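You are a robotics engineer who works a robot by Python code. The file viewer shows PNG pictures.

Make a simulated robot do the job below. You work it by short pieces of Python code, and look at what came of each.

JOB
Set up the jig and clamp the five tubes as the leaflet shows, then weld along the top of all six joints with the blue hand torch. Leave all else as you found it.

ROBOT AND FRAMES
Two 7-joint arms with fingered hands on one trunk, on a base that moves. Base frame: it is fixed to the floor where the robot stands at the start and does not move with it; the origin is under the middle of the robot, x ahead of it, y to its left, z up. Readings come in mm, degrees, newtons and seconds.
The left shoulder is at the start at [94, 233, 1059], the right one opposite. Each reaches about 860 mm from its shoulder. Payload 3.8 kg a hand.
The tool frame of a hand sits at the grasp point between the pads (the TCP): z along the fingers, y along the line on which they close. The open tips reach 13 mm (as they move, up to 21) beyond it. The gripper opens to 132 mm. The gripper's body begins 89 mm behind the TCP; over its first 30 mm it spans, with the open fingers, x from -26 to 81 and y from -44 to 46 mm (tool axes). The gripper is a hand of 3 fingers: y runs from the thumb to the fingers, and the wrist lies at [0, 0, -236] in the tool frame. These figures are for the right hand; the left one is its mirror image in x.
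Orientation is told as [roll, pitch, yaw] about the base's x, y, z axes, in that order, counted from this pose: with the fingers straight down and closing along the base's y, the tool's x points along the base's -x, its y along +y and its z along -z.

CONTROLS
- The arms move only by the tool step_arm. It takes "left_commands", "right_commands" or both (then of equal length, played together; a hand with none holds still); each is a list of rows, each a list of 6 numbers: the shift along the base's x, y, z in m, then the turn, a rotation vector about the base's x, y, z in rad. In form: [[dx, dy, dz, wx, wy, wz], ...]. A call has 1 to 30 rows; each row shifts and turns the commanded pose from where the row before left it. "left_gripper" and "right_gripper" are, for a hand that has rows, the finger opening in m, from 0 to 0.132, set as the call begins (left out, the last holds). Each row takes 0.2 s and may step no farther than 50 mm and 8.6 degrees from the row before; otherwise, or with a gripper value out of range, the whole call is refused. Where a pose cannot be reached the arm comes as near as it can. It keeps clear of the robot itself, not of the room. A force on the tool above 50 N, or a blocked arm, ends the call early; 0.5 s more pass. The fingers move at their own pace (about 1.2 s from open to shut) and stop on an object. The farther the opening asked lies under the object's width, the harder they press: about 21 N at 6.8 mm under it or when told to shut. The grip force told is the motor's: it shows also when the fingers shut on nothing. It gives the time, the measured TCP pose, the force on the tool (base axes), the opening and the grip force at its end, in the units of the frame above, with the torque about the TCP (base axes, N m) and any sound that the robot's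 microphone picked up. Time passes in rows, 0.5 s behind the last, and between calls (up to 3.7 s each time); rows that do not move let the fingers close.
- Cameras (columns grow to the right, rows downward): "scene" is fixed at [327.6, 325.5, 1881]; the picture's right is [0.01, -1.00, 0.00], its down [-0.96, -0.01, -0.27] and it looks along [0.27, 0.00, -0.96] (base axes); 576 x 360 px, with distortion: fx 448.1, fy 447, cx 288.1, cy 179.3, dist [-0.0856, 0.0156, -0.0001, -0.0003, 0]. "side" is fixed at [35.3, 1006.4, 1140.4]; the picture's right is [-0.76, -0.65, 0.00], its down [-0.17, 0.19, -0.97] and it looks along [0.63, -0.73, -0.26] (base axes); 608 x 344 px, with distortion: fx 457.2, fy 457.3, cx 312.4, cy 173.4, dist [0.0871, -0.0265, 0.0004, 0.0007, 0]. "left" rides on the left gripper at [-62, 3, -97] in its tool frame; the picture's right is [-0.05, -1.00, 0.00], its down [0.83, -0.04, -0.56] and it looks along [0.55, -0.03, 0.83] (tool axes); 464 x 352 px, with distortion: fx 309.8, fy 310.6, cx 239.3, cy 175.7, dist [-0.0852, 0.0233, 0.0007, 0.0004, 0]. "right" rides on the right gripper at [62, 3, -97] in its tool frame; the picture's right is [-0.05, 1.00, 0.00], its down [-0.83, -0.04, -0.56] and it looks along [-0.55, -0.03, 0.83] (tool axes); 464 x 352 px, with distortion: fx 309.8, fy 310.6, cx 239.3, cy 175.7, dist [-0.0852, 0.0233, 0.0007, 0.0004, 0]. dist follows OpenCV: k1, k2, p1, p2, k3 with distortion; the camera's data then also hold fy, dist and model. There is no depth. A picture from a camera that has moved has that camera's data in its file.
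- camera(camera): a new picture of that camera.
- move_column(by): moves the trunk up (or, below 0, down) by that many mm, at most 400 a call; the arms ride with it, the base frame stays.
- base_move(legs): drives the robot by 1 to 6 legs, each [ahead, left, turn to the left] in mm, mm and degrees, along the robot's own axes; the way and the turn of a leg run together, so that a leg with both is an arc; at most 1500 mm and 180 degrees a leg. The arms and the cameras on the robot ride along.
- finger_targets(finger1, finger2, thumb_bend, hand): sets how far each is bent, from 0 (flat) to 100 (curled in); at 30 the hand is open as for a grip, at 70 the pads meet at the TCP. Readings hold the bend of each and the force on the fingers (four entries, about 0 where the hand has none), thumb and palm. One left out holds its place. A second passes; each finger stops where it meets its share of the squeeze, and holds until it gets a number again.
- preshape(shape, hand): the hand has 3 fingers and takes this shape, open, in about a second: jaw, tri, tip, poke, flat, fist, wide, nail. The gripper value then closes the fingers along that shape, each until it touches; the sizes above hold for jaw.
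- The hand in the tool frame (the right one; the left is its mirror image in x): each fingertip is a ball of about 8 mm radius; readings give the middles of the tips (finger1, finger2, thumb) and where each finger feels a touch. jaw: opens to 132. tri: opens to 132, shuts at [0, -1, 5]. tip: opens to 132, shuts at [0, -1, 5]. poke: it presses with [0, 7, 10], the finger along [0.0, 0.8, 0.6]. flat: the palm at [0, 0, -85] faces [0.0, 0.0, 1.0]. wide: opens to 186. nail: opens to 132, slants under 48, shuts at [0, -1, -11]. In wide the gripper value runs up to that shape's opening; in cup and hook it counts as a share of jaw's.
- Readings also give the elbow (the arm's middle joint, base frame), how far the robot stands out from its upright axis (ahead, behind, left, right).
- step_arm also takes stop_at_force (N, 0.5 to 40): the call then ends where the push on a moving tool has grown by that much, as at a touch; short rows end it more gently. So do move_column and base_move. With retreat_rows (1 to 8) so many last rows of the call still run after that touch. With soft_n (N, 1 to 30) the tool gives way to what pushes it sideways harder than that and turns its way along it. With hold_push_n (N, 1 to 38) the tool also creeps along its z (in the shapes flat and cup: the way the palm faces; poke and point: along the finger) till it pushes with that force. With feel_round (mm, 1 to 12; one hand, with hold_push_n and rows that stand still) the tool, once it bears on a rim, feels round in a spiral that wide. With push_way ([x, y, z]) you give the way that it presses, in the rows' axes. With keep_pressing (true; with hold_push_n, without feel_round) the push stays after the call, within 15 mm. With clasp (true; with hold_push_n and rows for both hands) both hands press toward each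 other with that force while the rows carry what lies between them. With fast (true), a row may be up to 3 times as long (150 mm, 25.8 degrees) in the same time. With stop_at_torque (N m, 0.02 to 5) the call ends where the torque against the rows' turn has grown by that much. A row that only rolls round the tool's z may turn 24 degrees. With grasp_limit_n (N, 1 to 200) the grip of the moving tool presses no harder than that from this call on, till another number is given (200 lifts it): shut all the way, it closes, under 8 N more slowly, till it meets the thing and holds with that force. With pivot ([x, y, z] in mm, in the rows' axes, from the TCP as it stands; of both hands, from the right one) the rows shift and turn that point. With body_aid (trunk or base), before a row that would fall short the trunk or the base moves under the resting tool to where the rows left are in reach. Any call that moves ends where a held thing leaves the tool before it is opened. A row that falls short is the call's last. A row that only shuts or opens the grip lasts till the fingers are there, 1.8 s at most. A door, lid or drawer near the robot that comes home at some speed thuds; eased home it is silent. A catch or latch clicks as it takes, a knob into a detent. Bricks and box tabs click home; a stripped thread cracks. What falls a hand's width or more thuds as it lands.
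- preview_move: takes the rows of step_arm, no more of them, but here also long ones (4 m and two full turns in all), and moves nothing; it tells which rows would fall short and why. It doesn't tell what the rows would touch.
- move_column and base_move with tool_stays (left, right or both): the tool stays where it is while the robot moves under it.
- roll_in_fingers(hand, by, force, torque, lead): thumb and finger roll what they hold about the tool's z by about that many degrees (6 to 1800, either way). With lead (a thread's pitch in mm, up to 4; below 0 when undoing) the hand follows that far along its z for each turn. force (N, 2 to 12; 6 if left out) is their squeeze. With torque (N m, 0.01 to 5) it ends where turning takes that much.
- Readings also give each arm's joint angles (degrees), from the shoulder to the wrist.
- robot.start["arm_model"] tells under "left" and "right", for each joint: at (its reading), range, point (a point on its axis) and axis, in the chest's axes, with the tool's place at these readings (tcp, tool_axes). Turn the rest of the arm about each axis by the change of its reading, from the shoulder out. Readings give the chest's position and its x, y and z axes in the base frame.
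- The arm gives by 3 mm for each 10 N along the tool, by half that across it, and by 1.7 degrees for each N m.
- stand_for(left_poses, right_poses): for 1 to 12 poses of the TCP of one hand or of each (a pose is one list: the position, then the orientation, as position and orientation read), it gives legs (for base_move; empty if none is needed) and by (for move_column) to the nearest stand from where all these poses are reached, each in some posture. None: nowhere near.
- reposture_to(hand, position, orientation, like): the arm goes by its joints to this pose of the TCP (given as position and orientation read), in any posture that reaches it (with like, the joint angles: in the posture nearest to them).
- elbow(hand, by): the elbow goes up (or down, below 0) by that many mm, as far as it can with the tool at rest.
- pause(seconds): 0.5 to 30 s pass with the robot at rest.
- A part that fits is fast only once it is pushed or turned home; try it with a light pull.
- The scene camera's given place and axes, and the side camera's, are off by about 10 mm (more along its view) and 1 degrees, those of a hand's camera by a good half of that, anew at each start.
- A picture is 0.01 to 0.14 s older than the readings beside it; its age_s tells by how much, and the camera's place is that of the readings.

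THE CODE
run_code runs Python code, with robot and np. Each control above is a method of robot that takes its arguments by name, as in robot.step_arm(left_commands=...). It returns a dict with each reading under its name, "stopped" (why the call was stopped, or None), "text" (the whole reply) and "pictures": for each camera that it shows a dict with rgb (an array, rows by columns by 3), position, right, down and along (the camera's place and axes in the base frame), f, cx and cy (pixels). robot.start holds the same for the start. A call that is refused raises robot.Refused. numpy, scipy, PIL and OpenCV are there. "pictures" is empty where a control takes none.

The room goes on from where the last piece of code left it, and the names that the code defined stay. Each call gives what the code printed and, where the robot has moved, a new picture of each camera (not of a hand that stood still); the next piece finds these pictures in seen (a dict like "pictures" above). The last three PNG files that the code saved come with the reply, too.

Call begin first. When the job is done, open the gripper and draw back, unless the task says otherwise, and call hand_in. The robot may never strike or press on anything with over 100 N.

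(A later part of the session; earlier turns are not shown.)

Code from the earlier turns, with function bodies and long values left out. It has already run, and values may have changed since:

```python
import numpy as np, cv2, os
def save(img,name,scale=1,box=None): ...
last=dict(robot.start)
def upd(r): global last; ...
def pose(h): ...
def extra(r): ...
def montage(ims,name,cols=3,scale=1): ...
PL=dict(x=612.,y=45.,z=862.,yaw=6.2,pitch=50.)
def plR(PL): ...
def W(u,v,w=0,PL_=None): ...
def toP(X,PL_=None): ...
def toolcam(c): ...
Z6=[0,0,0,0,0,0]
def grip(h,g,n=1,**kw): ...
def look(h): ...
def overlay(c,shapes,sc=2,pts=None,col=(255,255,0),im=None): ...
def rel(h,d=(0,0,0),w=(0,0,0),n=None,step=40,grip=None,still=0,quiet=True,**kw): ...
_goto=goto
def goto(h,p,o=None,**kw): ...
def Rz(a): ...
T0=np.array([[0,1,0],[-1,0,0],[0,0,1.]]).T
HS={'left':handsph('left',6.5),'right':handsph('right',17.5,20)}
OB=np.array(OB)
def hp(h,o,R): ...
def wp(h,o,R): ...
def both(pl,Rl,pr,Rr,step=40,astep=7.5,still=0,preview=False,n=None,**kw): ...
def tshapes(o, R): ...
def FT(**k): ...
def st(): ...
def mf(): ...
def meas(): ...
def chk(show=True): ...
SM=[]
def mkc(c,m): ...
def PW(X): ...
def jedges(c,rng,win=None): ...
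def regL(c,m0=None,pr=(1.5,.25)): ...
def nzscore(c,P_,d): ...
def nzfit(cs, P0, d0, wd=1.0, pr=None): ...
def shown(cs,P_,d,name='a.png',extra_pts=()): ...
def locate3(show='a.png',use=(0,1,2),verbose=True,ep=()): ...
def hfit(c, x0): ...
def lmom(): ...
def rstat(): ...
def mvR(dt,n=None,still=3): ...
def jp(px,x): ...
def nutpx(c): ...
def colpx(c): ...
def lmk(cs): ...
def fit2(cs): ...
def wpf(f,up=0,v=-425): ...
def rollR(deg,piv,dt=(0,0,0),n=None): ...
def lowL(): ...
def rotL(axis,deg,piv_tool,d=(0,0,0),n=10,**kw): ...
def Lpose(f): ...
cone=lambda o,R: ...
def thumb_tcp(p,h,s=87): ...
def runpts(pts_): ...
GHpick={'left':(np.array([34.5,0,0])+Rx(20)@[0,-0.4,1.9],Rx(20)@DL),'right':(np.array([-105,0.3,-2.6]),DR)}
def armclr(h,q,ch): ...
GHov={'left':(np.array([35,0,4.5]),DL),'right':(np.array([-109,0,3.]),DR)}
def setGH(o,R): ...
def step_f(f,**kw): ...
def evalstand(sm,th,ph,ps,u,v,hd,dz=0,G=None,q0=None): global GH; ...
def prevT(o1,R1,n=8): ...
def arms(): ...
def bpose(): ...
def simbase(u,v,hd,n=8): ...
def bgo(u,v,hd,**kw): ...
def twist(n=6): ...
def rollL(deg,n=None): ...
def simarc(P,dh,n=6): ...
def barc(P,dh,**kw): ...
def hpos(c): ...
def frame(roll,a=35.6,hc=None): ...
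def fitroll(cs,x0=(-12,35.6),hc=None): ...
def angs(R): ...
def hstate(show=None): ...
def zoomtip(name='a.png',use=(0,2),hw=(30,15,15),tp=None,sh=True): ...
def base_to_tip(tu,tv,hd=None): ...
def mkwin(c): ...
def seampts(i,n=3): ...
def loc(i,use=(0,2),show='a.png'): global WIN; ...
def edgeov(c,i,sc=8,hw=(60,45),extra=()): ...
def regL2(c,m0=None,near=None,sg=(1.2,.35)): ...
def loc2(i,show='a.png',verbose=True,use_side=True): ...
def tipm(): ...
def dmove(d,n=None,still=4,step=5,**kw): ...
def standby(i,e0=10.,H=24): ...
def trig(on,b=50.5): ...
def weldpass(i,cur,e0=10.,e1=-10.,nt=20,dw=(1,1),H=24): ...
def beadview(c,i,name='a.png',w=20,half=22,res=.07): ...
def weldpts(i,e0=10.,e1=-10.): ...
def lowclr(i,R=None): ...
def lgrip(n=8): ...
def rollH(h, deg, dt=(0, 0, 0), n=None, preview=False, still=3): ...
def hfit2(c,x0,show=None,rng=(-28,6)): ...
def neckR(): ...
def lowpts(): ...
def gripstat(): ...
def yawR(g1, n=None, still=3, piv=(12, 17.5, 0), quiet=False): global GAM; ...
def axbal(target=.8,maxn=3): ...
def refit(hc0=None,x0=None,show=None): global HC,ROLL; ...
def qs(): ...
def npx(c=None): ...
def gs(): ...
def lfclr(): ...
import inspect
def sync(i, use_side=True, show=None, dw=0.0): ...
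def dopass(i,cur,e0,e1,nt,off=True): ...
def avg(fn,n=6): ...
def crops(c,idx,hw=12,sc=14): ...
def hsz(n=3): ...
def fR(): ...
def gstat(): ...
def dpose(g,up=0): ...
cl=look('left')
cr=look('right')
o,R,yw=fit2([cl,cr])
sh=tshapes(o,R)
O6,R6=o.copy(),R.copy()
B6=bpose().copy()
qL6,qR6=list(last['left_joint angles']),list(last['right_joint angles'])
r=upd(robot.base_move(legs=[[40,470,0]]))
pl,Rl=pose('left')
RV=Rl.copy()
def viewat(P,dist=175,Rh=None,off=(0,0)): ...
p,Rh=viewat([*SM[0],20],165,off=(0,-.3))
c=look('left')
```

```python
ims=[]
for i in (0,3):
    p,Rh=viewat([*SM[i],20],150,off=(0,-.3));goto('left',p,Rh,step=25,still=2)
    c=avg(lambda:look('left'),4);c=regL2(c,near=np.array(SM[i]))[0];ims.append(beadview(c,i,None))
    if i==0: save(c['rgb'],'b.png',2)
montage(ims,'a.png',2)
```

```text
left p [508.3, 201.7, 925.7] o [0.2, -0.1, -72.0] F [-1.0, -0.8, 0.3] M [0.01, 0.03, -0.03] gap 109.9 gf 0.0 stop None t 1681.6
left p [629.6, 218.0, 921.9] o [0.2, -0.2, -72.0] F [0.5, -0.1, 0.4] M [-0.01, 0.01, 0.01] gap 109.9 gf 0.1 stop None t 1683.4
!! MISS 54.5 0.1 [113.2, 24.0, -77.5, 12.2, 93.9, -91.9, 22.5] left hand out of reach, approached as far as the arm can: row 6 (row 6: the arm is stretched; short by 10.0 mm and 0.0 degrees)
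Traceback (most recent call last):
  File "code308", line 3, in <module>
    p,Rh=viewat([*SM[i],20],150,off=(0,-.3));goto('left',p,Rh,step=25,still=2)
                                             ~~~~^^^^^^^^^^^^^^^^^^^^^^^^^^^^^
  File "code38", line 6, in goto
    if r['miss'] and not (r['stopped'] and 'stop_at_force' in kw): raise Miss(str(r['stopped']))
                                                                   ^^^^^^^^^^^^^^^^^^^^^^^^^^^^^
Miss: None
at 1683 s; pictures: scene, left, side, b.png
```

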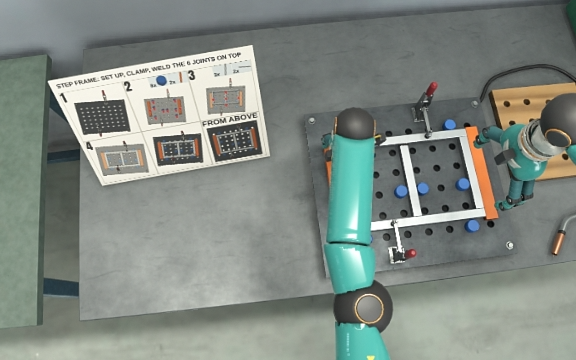

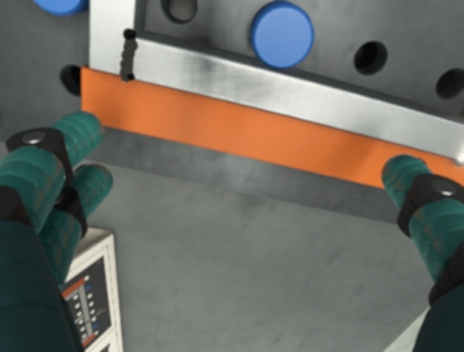

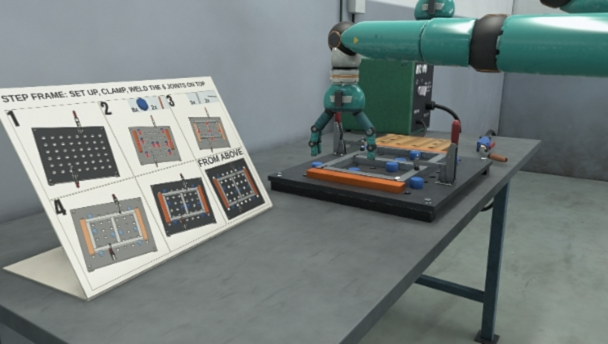

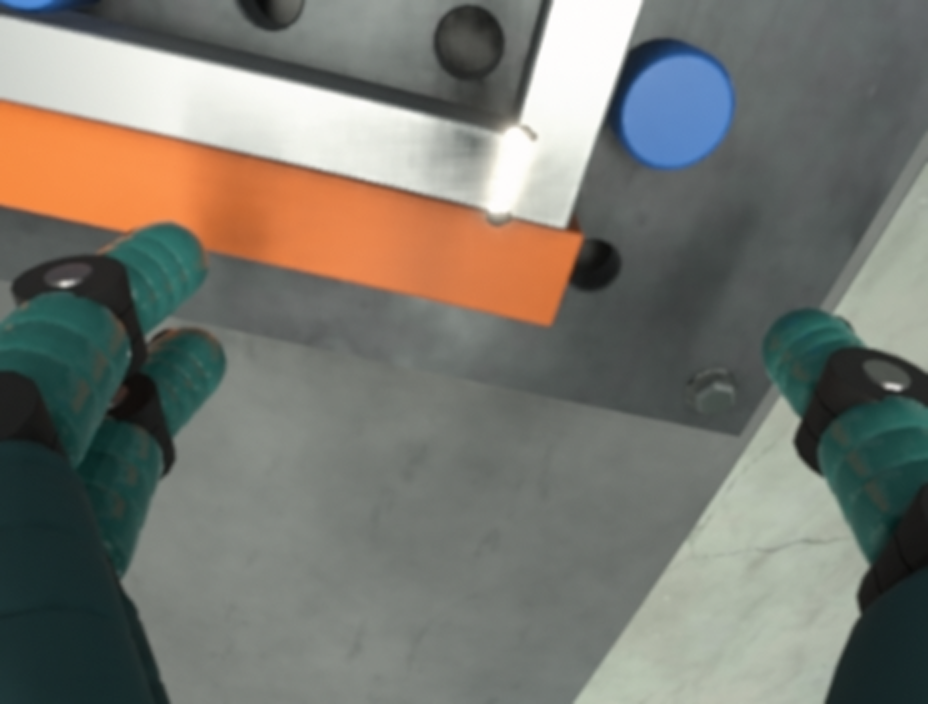

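```python
im0=ims[0]
rel('left',plR(PL)@np.array([-40,0,130.]),step=25,still=2)
r=upd(robot.base_move(legs=[[100,0,0]]));print(r['stopped'],extra(r),bpose())
p,Rh=viewat([*SM[3],20],150,off=(0,-.3));goto('left',W(*(toP(p)+[0,0,60])),Rh,step=25);goto('left',p,Rh,step=25,still=2)
c=avg(lambda:look('left'),4);c=regL2(c,near=np.array(SM[3]))[0];im3=beadview(c,3,None);save(c['rgb'],'b.png',2)
montage([im0,im3],'a.png',2)
```

```text
None  [-561.77    -6.687    0.485]
left p [683.7, 223.1, 982.5] o [0.2, -0.1, -71.8] F [0.0, -0.3, -0.3] M [0.0, 0.01, -0.01] gap 109.9 gf 0.0 stop None t 1687.9
left p [683.7, 224.5, 924.6] o [0.2, -0.1, -71.8] F [0.5, -0.6, -0.6] M [0.01, 0.01, 0.01] gap 109.9 gf 0.1 stop None t 1689.0
at 1689 s; pictures: scene, right, left, side, b.png, a.png
```

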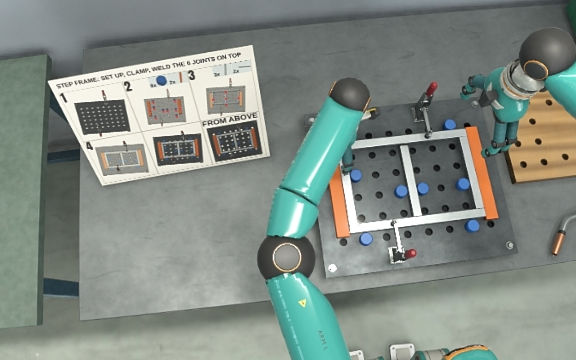

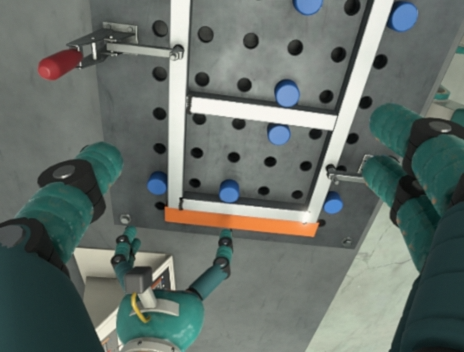

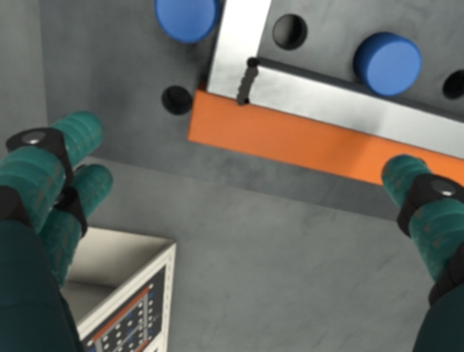

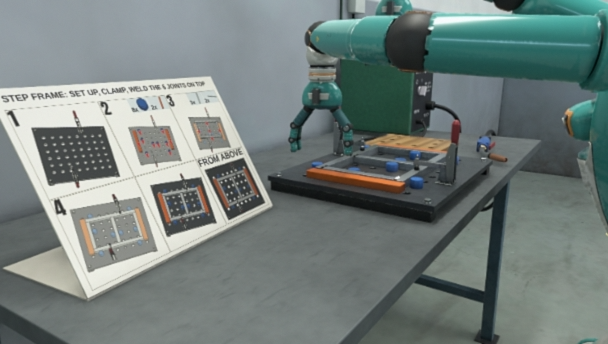

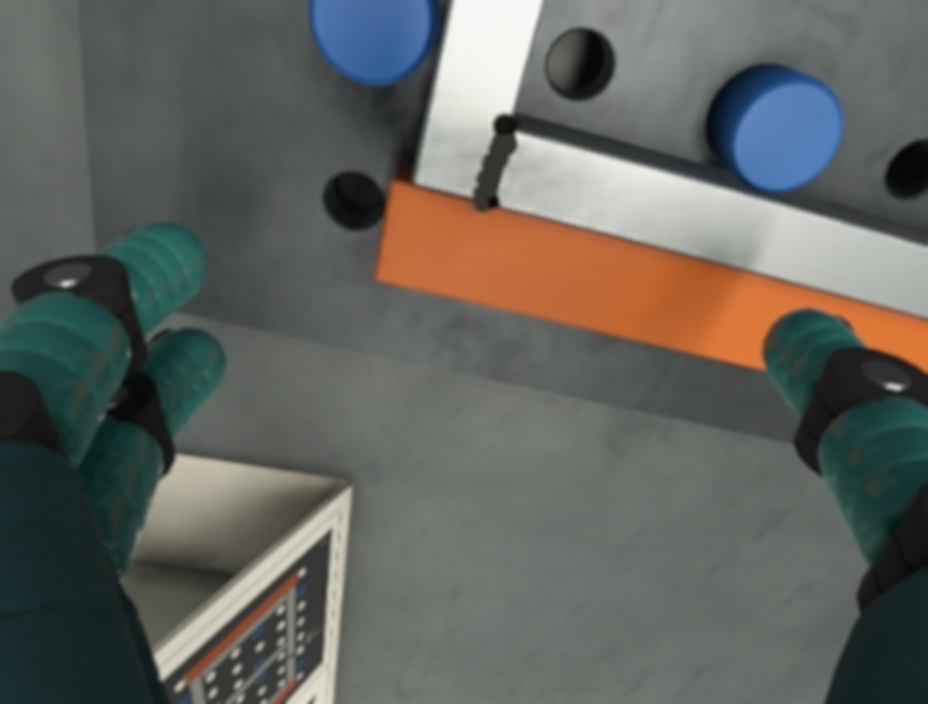

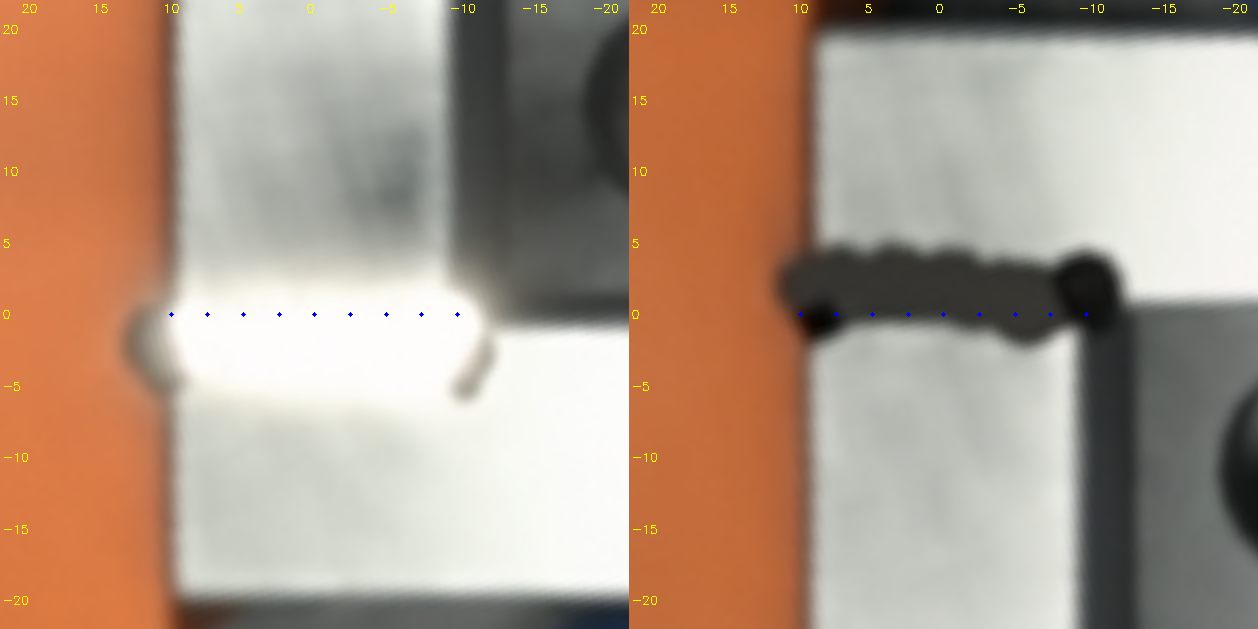

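```python
def closeup(i,dist=150,off=(0,-.3),hi=190,Rh=None,show=None,res=.07):
    p,Rh=viewat([*SM[i],20],dist,Rh,off);q=toP(p);cur=toP(pose('left')[0])
    if np.linalg.norm(q[:2]-cur[:2])>20:
        if cur[2]<hi-5: goto('left',W(cur[0],cur[1],hi),pose('left')[1],step=30,quiet=True)
        goto('left',W(q[0],q[1],hi),Rh,step=35,quiet=True)
    goto('left',p,Rh,step=25,still=2,stop_at_force=5,quiet=True)
    c=avg(lambda:look('left'),4);c=regL2(c,near=np.array(SM[i]))[0]
    if show: save(c['rgb'],show,2)
    return c,beadview(c,i,None,res=res)
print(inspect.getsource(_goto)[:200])
p,Rh=viewat([*SM[4],20],165,off=(0,-.3));print(toP(p),toP(pose('right')[0]))
X=HS['left'][:,:3]@(plR(PL).T@Rh).T+toP(p);print((np.linalg.norm(X[:,None]-OB[None,:,:3],axis=2)-HS['left'][:,3][:,None]-OB[None,:,3]).min())
```

```text
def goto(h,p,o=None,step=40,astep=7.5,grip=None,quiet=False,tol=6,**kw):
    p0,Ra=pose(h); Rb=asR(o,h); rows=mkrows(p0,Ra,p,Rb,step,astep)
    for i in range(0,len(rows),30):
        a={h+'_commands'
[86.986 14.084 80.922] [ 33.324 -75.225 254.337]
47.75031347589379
at 1689 s; pictures: none, as the robot has not moved
```

```python
goto('right',W(-80,-300,270),pose('right')[1],step=35)
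c4,im4=closeup(4,165,show='b.png',hi=200)
ims=[im4]
for i in (3,1):
    try: ims.append(beadview(c4,i,None))
    except Exception as e: print(e)
montage([im4,im3],'a.png',2)
```

```text
right p [578.0, -260.7, 1128.1] o [-0.1, -0.3, 107.7] F [-0.4, 0.4, 0.5] M [-0.02, -0.01, -0.02] gap 103.1 gf 0.1 stop None t 1691.2
!! MISS 40.3 0.1 [127.7, 15.4, -65.5, 9.6, 85.0, -105.2, 32.7] left hand out of reach, approached as far as the arm can: row 4 (row 4: the arm is stretched; short by 9.0 mm and 0.0 degrees)
Traceback (most recent call last):
  File "code311", line 2, in <module>
    c4,im4=closeup(4,165,show='b.png',hi=200)
           ~~~~~~~^^^^^^^^^^^^^^^^^^^^^^^^^^^
  File "code310", line 5, in closeup
    goto('left',W(q[0],q[1],hi),Rh,step=35,quiet=True)
    ~~~~^^^^^^^^^^^^^^^^^^^^^^^^^^^^^^^^^^^^^^^^^^^^^^
  File "code38", line 6, in goto
    if r['miss'] and not (r['stopped'] and 'stop_at_force' in kw): raise Miss(str(r['stopped']))
                                                                   ^^^^^^^^^^^^^^^^^^^^^^^^^^^^^
Miss: None
at 1694 s; pictures: scene, right, left, side
```

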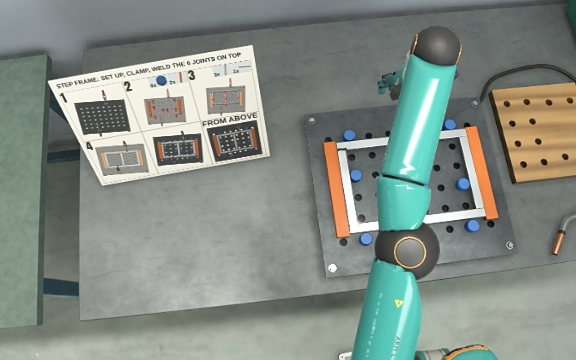

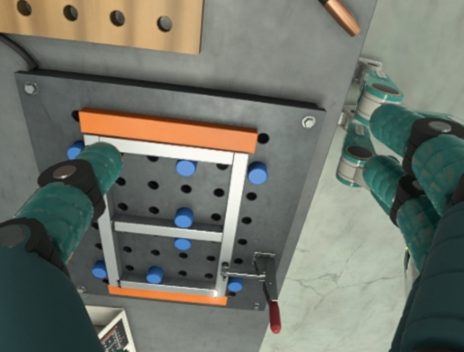

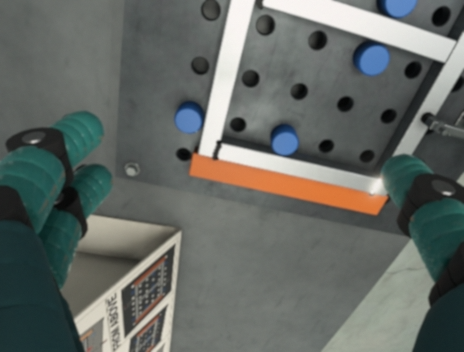

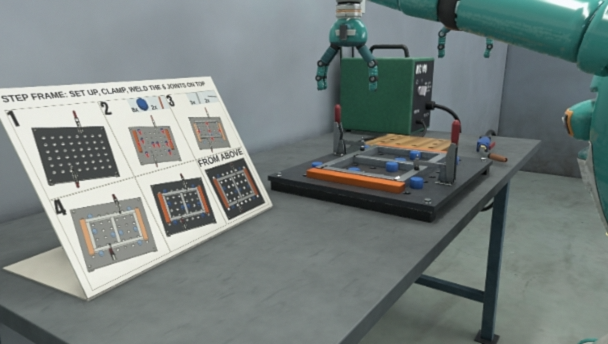

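```python
goto('left',W(20,10,195),RV,step=30);goto('left',W(20,10,100),RV,step=25,still=2,stop_at_force=5)
c4=avg(lambda:look('left'),4);c4=regL2(c4,near=np.array(SM[4]))[0];save(c4['rgb'],'b.png',2)
im4=beadview(c4,4,None);c1=regL2(c4,near=np.array(SM[1]))[0];im1=beadview(c1,1,None)
montage([im4,im1],'a.png',2)
```

```text
left p [639.0, 58.0, 1053.1] o [0.2, -0.1, -71.8] F [-0.2, 0.2, 0.4] M [0.0, 0.0, 0.0] gap 109.9 gf 0.1 stop None t 1695.8
left p [638.2, 59.6, 959.2] o [0.2, -0.1, -72.4] F [0.6, 0.2, 1.7] M [0.01, 0.04, -0.03] gap 109.9 gf 0.1 stop None t 1700.0
at 1700 s; pictures: scene, left, side, b.png, a.png
```

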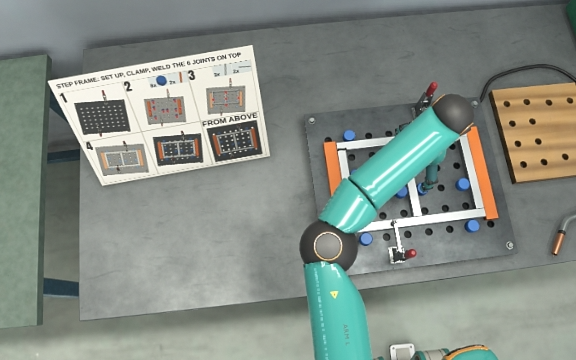

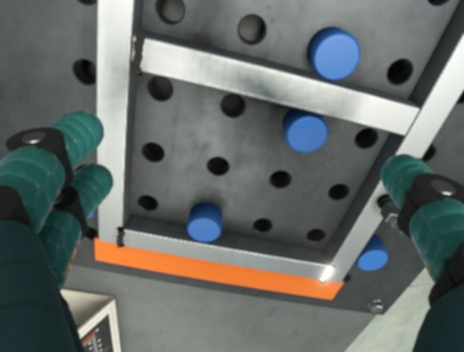

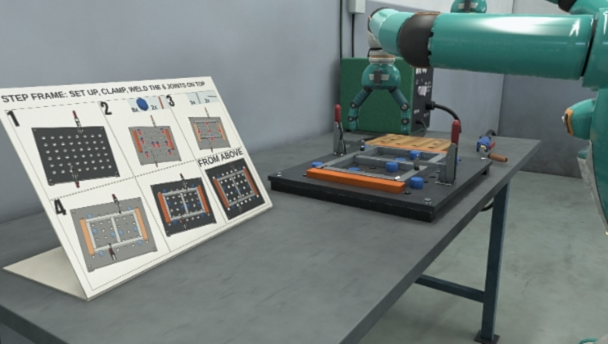

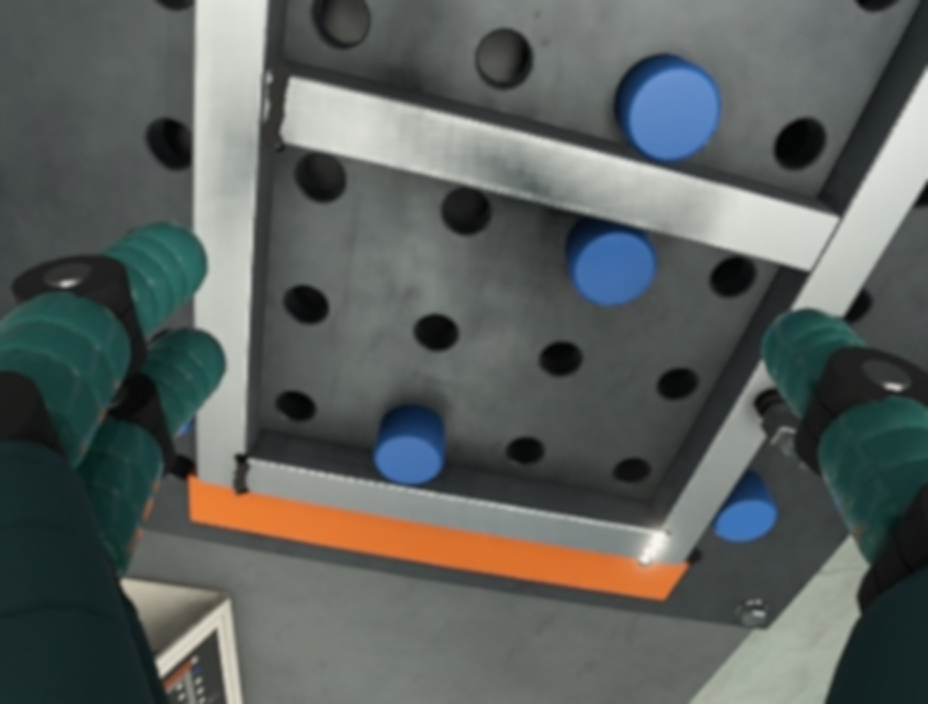

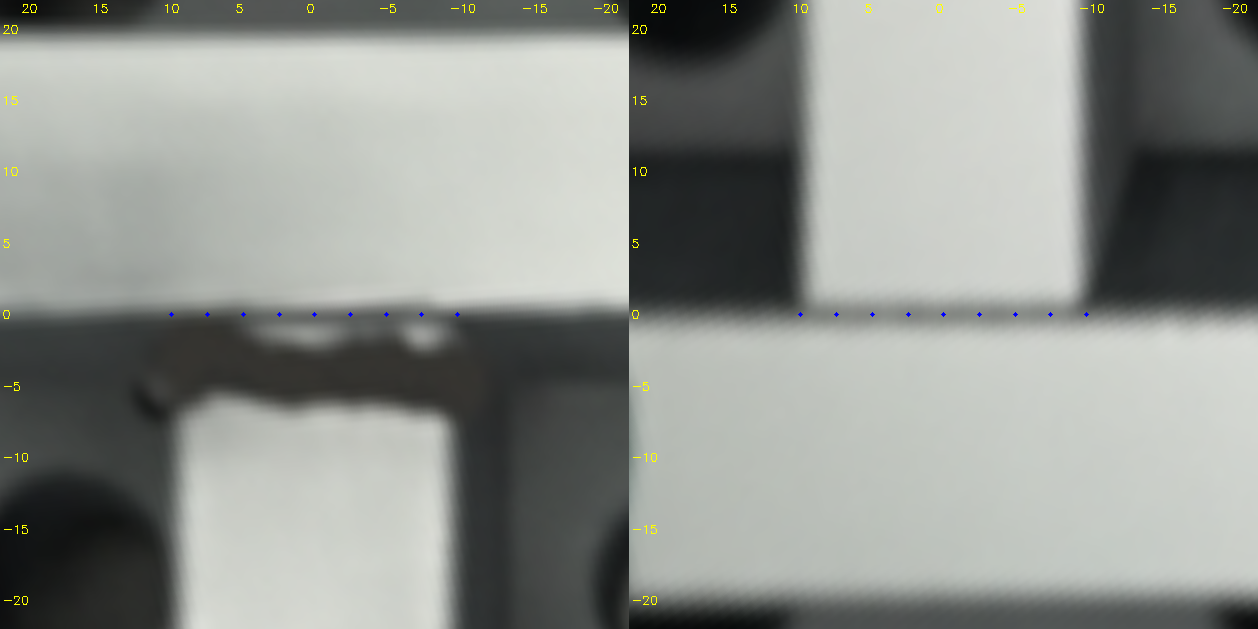

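```python
goto('left',W(20,10,250),RV,step=30)
b=bpose();Q=Rz(b[2]-B6[2])
def at_base(P): return Q@(np.array(P)-[B6[0],B6[1],0])+[b[0],b[1],0]
(pl,Rl),(pr,Rr)=hp('left',O6+[0,0,270],R6),hp('right',O6+[0,0,270],R6)
both(W(*at_base(pl)),plR(PL)@Q@Rl,W(*at_base(pr)),plR(PL)@Q@Rr,step=30,still=2,left_gripper=.06)
d=Rz(-b[2])@np.array([B6[0]-b[0],B6[1]-b[1],0])
r=upd(robot.base_move(legs=[[float(d[0]),0.,0.],[0.,float(d[1]),0.]]));print(r['stopped'],extra(r),bpose(),B6);arms();print(qL6,qR6)
```

```text
left p [638.2, 57.9, 1107.6] o [0.1, -0.1, -71.9] F [-0.1, -0.4, 0.3] M [0.02, 0.0, 0.01] gap 109.9 gf 0.1 stop None t 1701.4
err [1.7 0.5] None 
None  [-691.033 -470.649    0.785] [-694.692 -472.51     0.285]
   qL [127.0, 39.7, -72.6, 61.4, 104.7, -106.0, 62.7] qR [131.3, 39.2, -84.3, 53.3, 111.2, -102.2, -146.6] armclr [334, 571] elbows [-327. -196.  402.] [-327. -727.  418.] clr [414. 522. 380.]
[102.1, 38.7, -64.6, 76.5, 85.8, -96.2, 68.9] [117.1, 41.2, -92.6, 70.3, 106.0, -79.9, -137.9]
at 1709 s; pictures: scene, right, left, side
```

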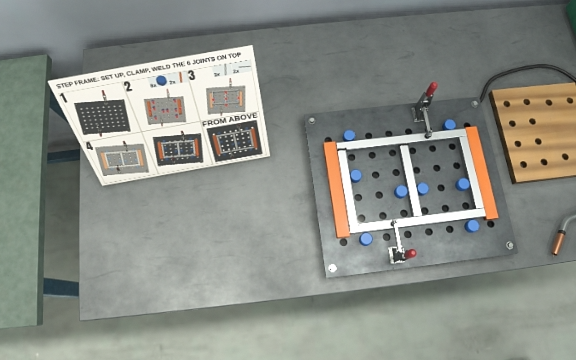

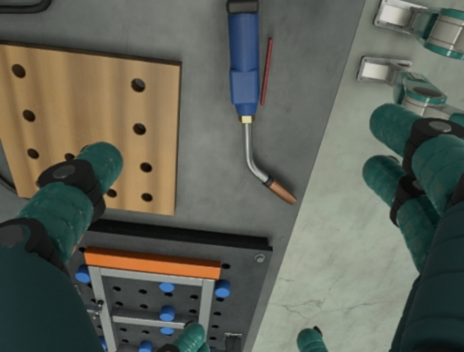

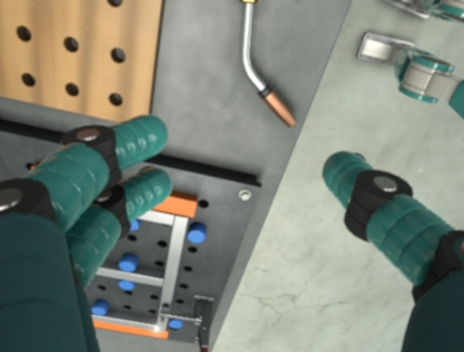

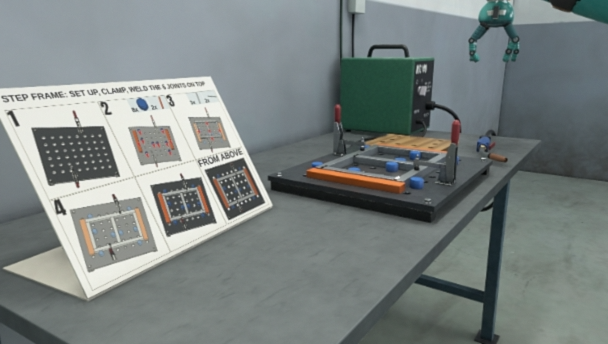

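```python
GH=dict(GHov);both(*wp('left',O6+[0,0,65],R6),*wp('right',O6+[0,0,65],R6),step=20,still=2,left_gripper=.06)
o,R=O6.copy(),R6.copy()
cl=look('left');cr=look('right');o,R,yw=fit2([cl,cr]);print(o,yw);arms()
O5,R5=o.copy(),R.copy()
print(GHpick)
GH={'left':(GHpick['left'][0]+[0,0,.3],GHpick['left'][1]),'right':(np.array([-104.5,0.3,-1.3]),GHpick['right'][1])}
grip('left',24,n=2)
FT(finger1=55,finger2=45,thumb_bend=55)
for upz in (30,10):
    up=np.array([0,0,upz]);r=both(*wp('left',O5+up,R5),*wp('right',O5+up,R5),step=10,astep=4,still=2)
print(last['left_joint angles'],last['right_joint angles'])
cl=look('left');cr=look('right');tl=toolcam(cl);tr=toolcam(cr);meas()
sh=tshapes(O5,R5);save(np.hstack([overlay(cl,sh,2),overlay(cr,sh,2)]),'b.png',1)
```

```text
err [3.  1.6] None 
[-122.595 -442.268  -17.76 ] 10.766788549819816
   qL [110.7, 41.0, -77.5, 77.0, 95.1, -88.1, 70.1] qR [115.8, 42.7, -88.1, 71.7, 102.7, -82.5, -137.9] armclr [238, 491] elbows [-305. -166.  294.] [-301. -767.  320.] clr [350. 476. 355.]
{'left': (array([34.5  , -1.026,  1.649]), array([[ 1.   ,  0.   ,  0.   ],
       [ 0.   , -0.94 ,  0.342],
       [ 0.   , -0.342, -0.94 ]])), 'right': (array([-105. ,    0.3,   -2.6]), array([[-1.,  0.,  0.],
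       [ 0.,  1.,  0.],
       [ 0.,  0., -1.]]))}
t 1714.2 bend [55.0, 45.0, 55.0] ff [0.0, 0.0, 0.0, 0.0, 0.0, 0.0] tips [[11.7, 32.6, 6.3], [-11.5, 49.8, 6.2], [0.1, -33.8, 4.7]] 
   FR [-0.6, -0.8, -0.1] [-0.03, -0.02, 0.03] FL [-0.1, -0.4, 0.0] [0.0, -0.02, 0.0] gapL 24.0 0.1 [0.0, 0.0, 0.0, 0.0, 0.0, 0.0]
err [1.4 0.5] None 
err [1.2 0.8] None 
[105.1, 27.2, -75.8, 44.4, 104.3, -97.9, 49.7] [110.9, 40.3, -90.4, 71.3, 99.8, -76.9, -136.5]
R 20 [194.2 273.9] [49.997 -0.625  8.039] 26.9
R 125 [196.3 283.2] [11.235 -0.622  8.039] 34.8
R 160 [201.5 281.7] [-5.126 -0.63   8.039] 34.4
R 220 [213.5 280.1] [-39.528   0.369   8.039] 32.7
at 1717 s; pictures: scene, right, left, side, a.png, b.png
```

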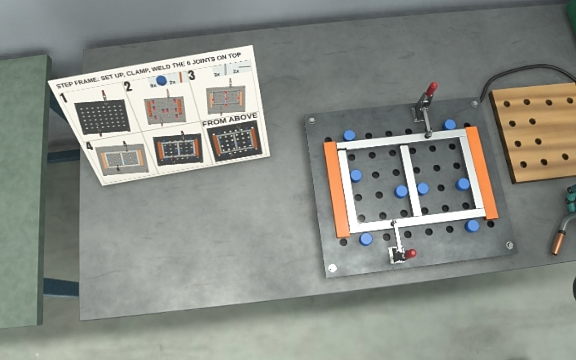

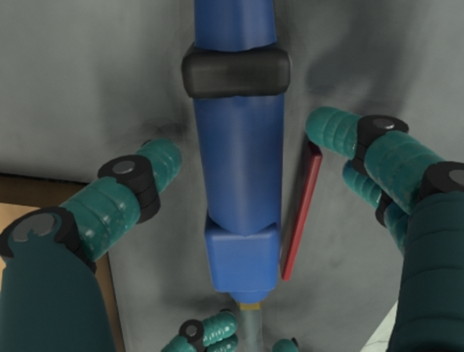

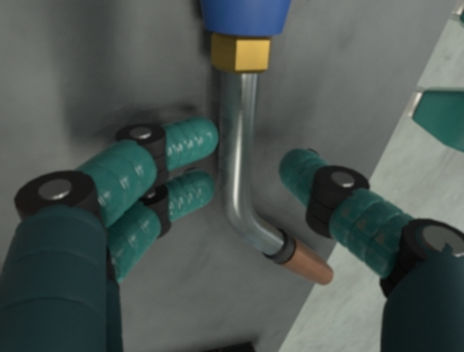

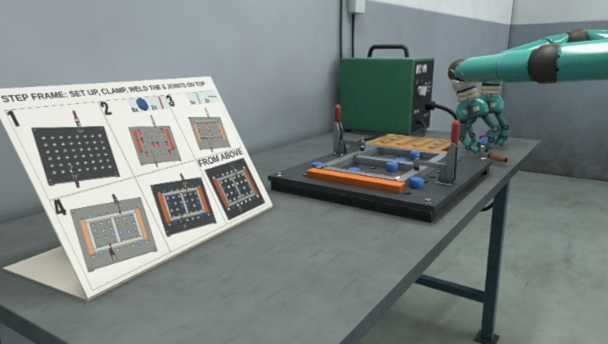

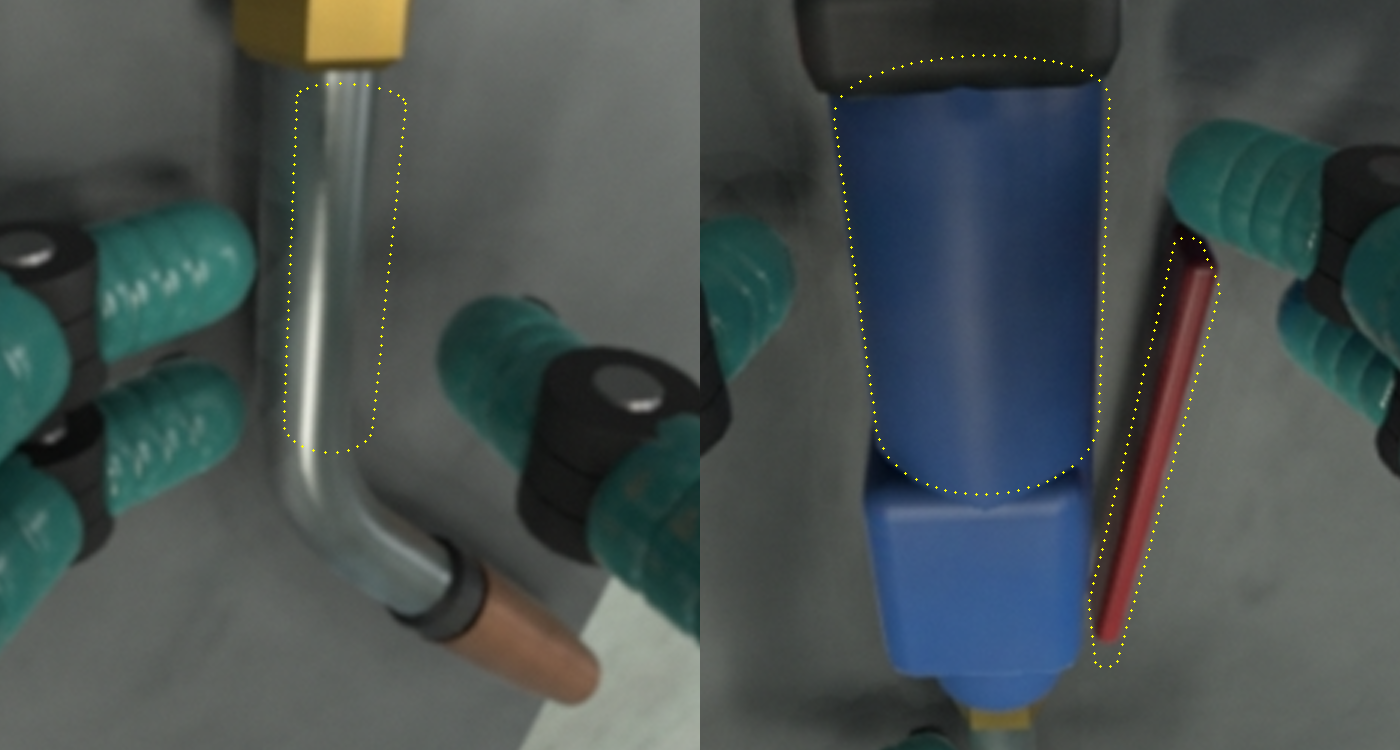

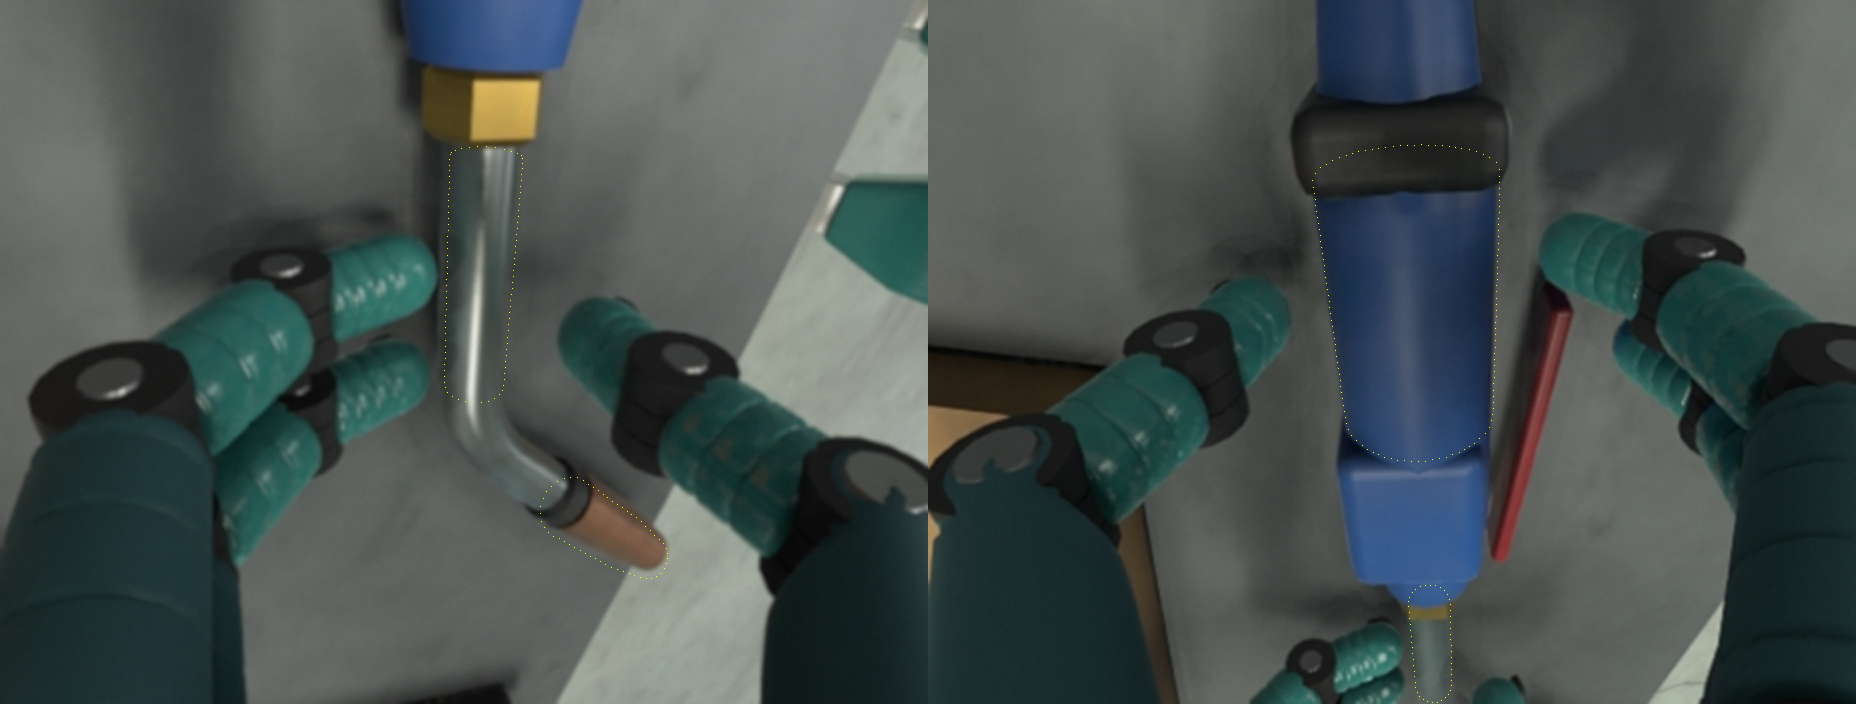

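```python
print(last['chest position'],last['trunk travel left (down, up)'] if 'trunk travel left (down, up)' in last else '')
r=both(*wp('left',O5+[0,0,.5],R5),*wp('right',O5+[0,0,-.7],R5),step=4,astep=4,still=3,stop_at_force=4)
gripstat();print(lowpts(),mf())
cl=look('left');cr=look('right');tl=toolcam(cl);tr=toolcam(cr);meas()
```

```text
[20.0, -502.4, 1117.4] [-417.0, 65.0]
err [3.  0.9] None 
left [ 541.8 -374.7  840.1] axis in tool [-0.4  0.8 -0.2]
right [ 585.5 -506.4  837.7] axis in tool [ 0.6  0.4 -2.3]
([[1, 1, 14], [4, 3, 5]], -2) (array([ 0.  , -0.04,  0.13]), array([-0.18, -0.19, -0.29]))
R 20 [191.9 278.6] [51.205  0.025 -2.245] 26.6
R 125 [192.3 287.8] [15.952 -0.223 -2.245] 34.8
R 160 [197.3 285.6] [ 1.07  -0.401 -2.245] 34.5
R 220 [205.6 283.3] [-30.193  -0.485  -2.245] 34.7
at 1719 s; pictures: scene, right, left, side, a.png
```

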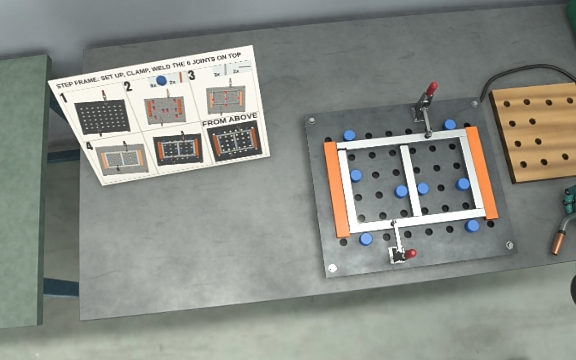

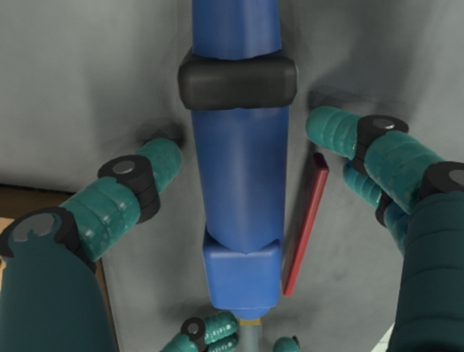

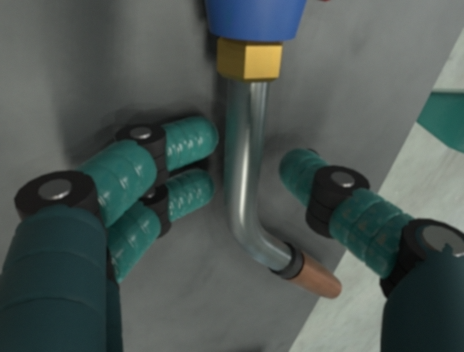

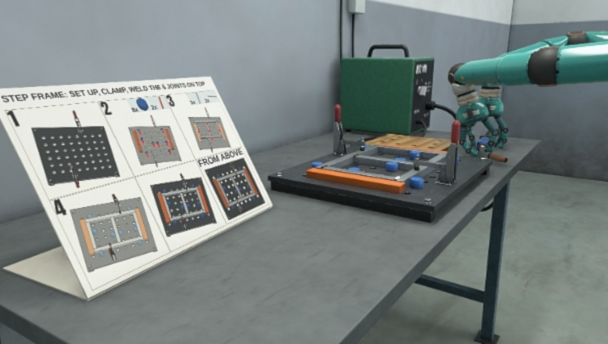

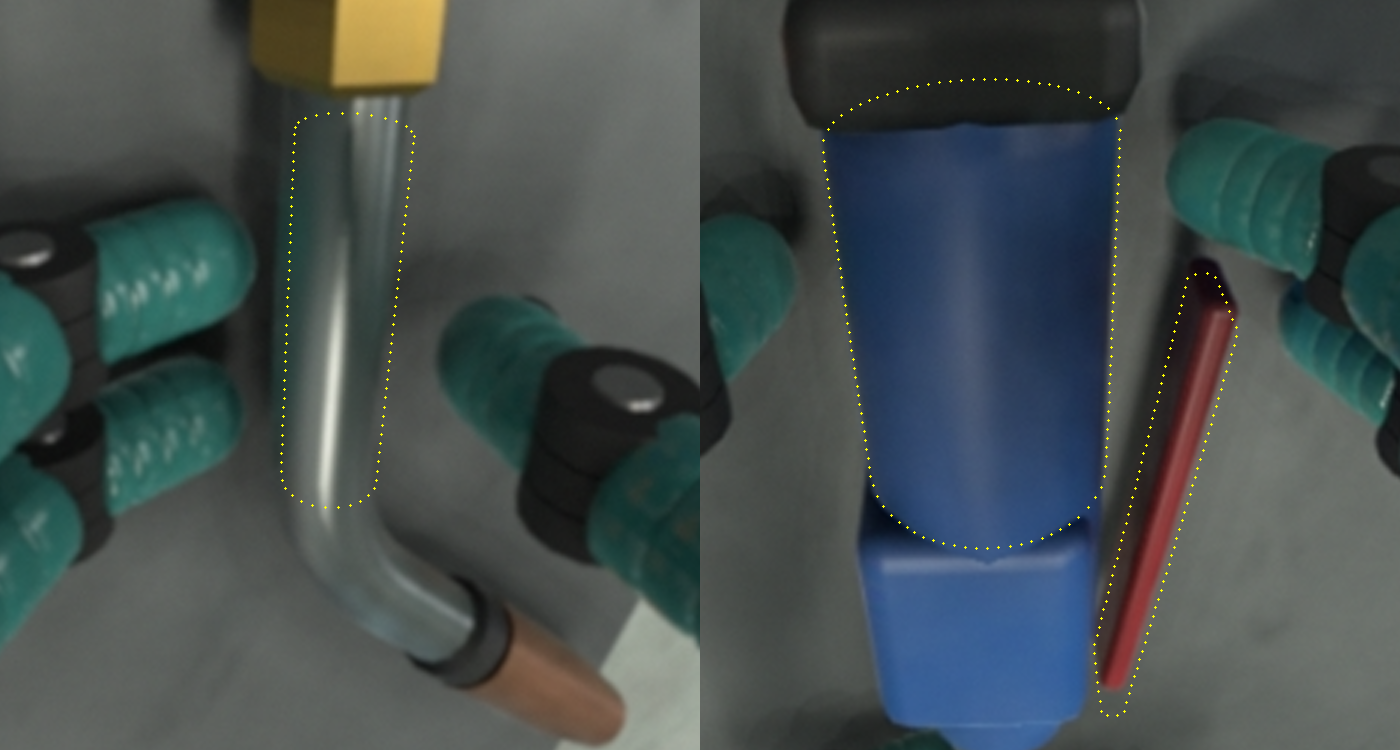

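```python
rel('right',pose('right')[1]@np.array([-.5,-.5,1.3]),n=2,still=2,quiet=True)
grip('left',18,n=2)
gripstat();print(lowpts())
grip('left',0,n=4);st()
FT(finger1=59,finger2=50,thumb_bend=59.5)
FT(finger1=63.5,finger2=52,thumb_bend=62.5)
upd(robot.pause(seconds=.5));st();lgrip(4)
cl,cr=chk();print(hsz(),lowpts())
```

```text
left [ 541.8 -374.6  840.1] axis in tool [-0.4  0.7 -0.2]
right [ 585.4 -506.7  837.8] axis in tool [ 0.3  0.2 -2.2]
([[3, 3, 14], [4, 3, 5]], -2)
t 1721.8 bend [55.0, 45.0, 56.0] ff [0.0, 0.0, 0.1, 0.1, 0.0, 0.0] tips [[11.9, 32.0, 5.2], [-11.5, 49.8, 6.2], [0.1, -33.8, 4.7]] 
   FR [-1.1, -0.1, 0.2] [0.02, 0.02, 0.04] FL [-0.2, 0.2, 0.5] [0.01, -0.04, 0.04] gapL 14.8 20.8 [8.8, 7.7, 0.0, 0.1, 15.7, 0.0]
t 1722.7 bend [59.0, 50.0, 59.0] ff [0.0, 0.0, 0.1, 0.0, 0.0, 0.0] tips [[11.8, 27.2, 5.3], [-11.9, 41.6, 5.1], [-0.6, -27.9, 4.0]] 
   FR [0.0, 1.3, -0.2] [-0.02, 0.02, -0.01] FL [1.2, -0.1, 0.6] [-0.01, -0.04, -0.02] gapL 14.8 20.7 [8.8, 7.7, 0.1, 0.0, 15.6, 0.0]
t 1723.9 bend [61.0, 53.0, 61.0] ff [6.4, 2.0, 0.0, 0.1, 9.9, 0.0] tips [[11.9, 22.1, 7.2], [-12.1, 37.2, 4.8], [0.2, -22.7, 4.0]] 
   FR [0.0, 0.1, 0.6] [-0.03, 0.01, -0.03] FL [-0.6, 0.3, 0.2] [-0.01, 0.0, 0.05] gapL 14.8 21.2 [8.9, 7.6, 0.0, 0.1, 15.8, 0.1]
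t 1724.4 bend [61.0, 53.0, 61.0] ff [6.4, 1.9, 0.1, 0.1, 9.8, 0.0] tips [[11.9, 22.1, 7.2], [-12.1, 37.2, 4.8], [0.2, -22.7, 4.0]] 
   FR [-0.6, 0.9, 0.0] [-0.03, 0.03, -0.05] FL [0.4, 0.3, 0.7] [-0.01, -0.02, 0.01] gapL 14.8 21.3 [8.8, 7.7, 0.1, 0.0, 15.7, 0.0]
touch [[-12.1, 8.1, 4.2], [10.8, 6.8, 4.4], [-0.1, -6.2, 3.3]] z 3.8 M [-0.021 -0.007 -0.021] tips [[-12.0, 12.9, 4.2], [12.0, 13.0, 4.0], [-0.2, -12.3, 2.0]] 14.8
nozzle [ 318.1  279.5 1066. ] handle [ 60.1 109.9 191.5 279.5 205.5 284.2] touchR [[11.5, 16.7, 3.4], [-11.3, 30.2, 5.2], [0.5, -17.1, 3.0]] touchL [[-12.0, 8.0, 3.7], [10.1, 6.8, 4.2], [-0.2, -6.3, 3.1]]
(array([ 60. , 109.9, 191.5, 279.6, 205.5, 284.3]), np.float64(49.9)) ([[3, 3, 14], [2, 4, 5]], -2)
at 1726 s; pictures: scene, right, left, side, a.png
```

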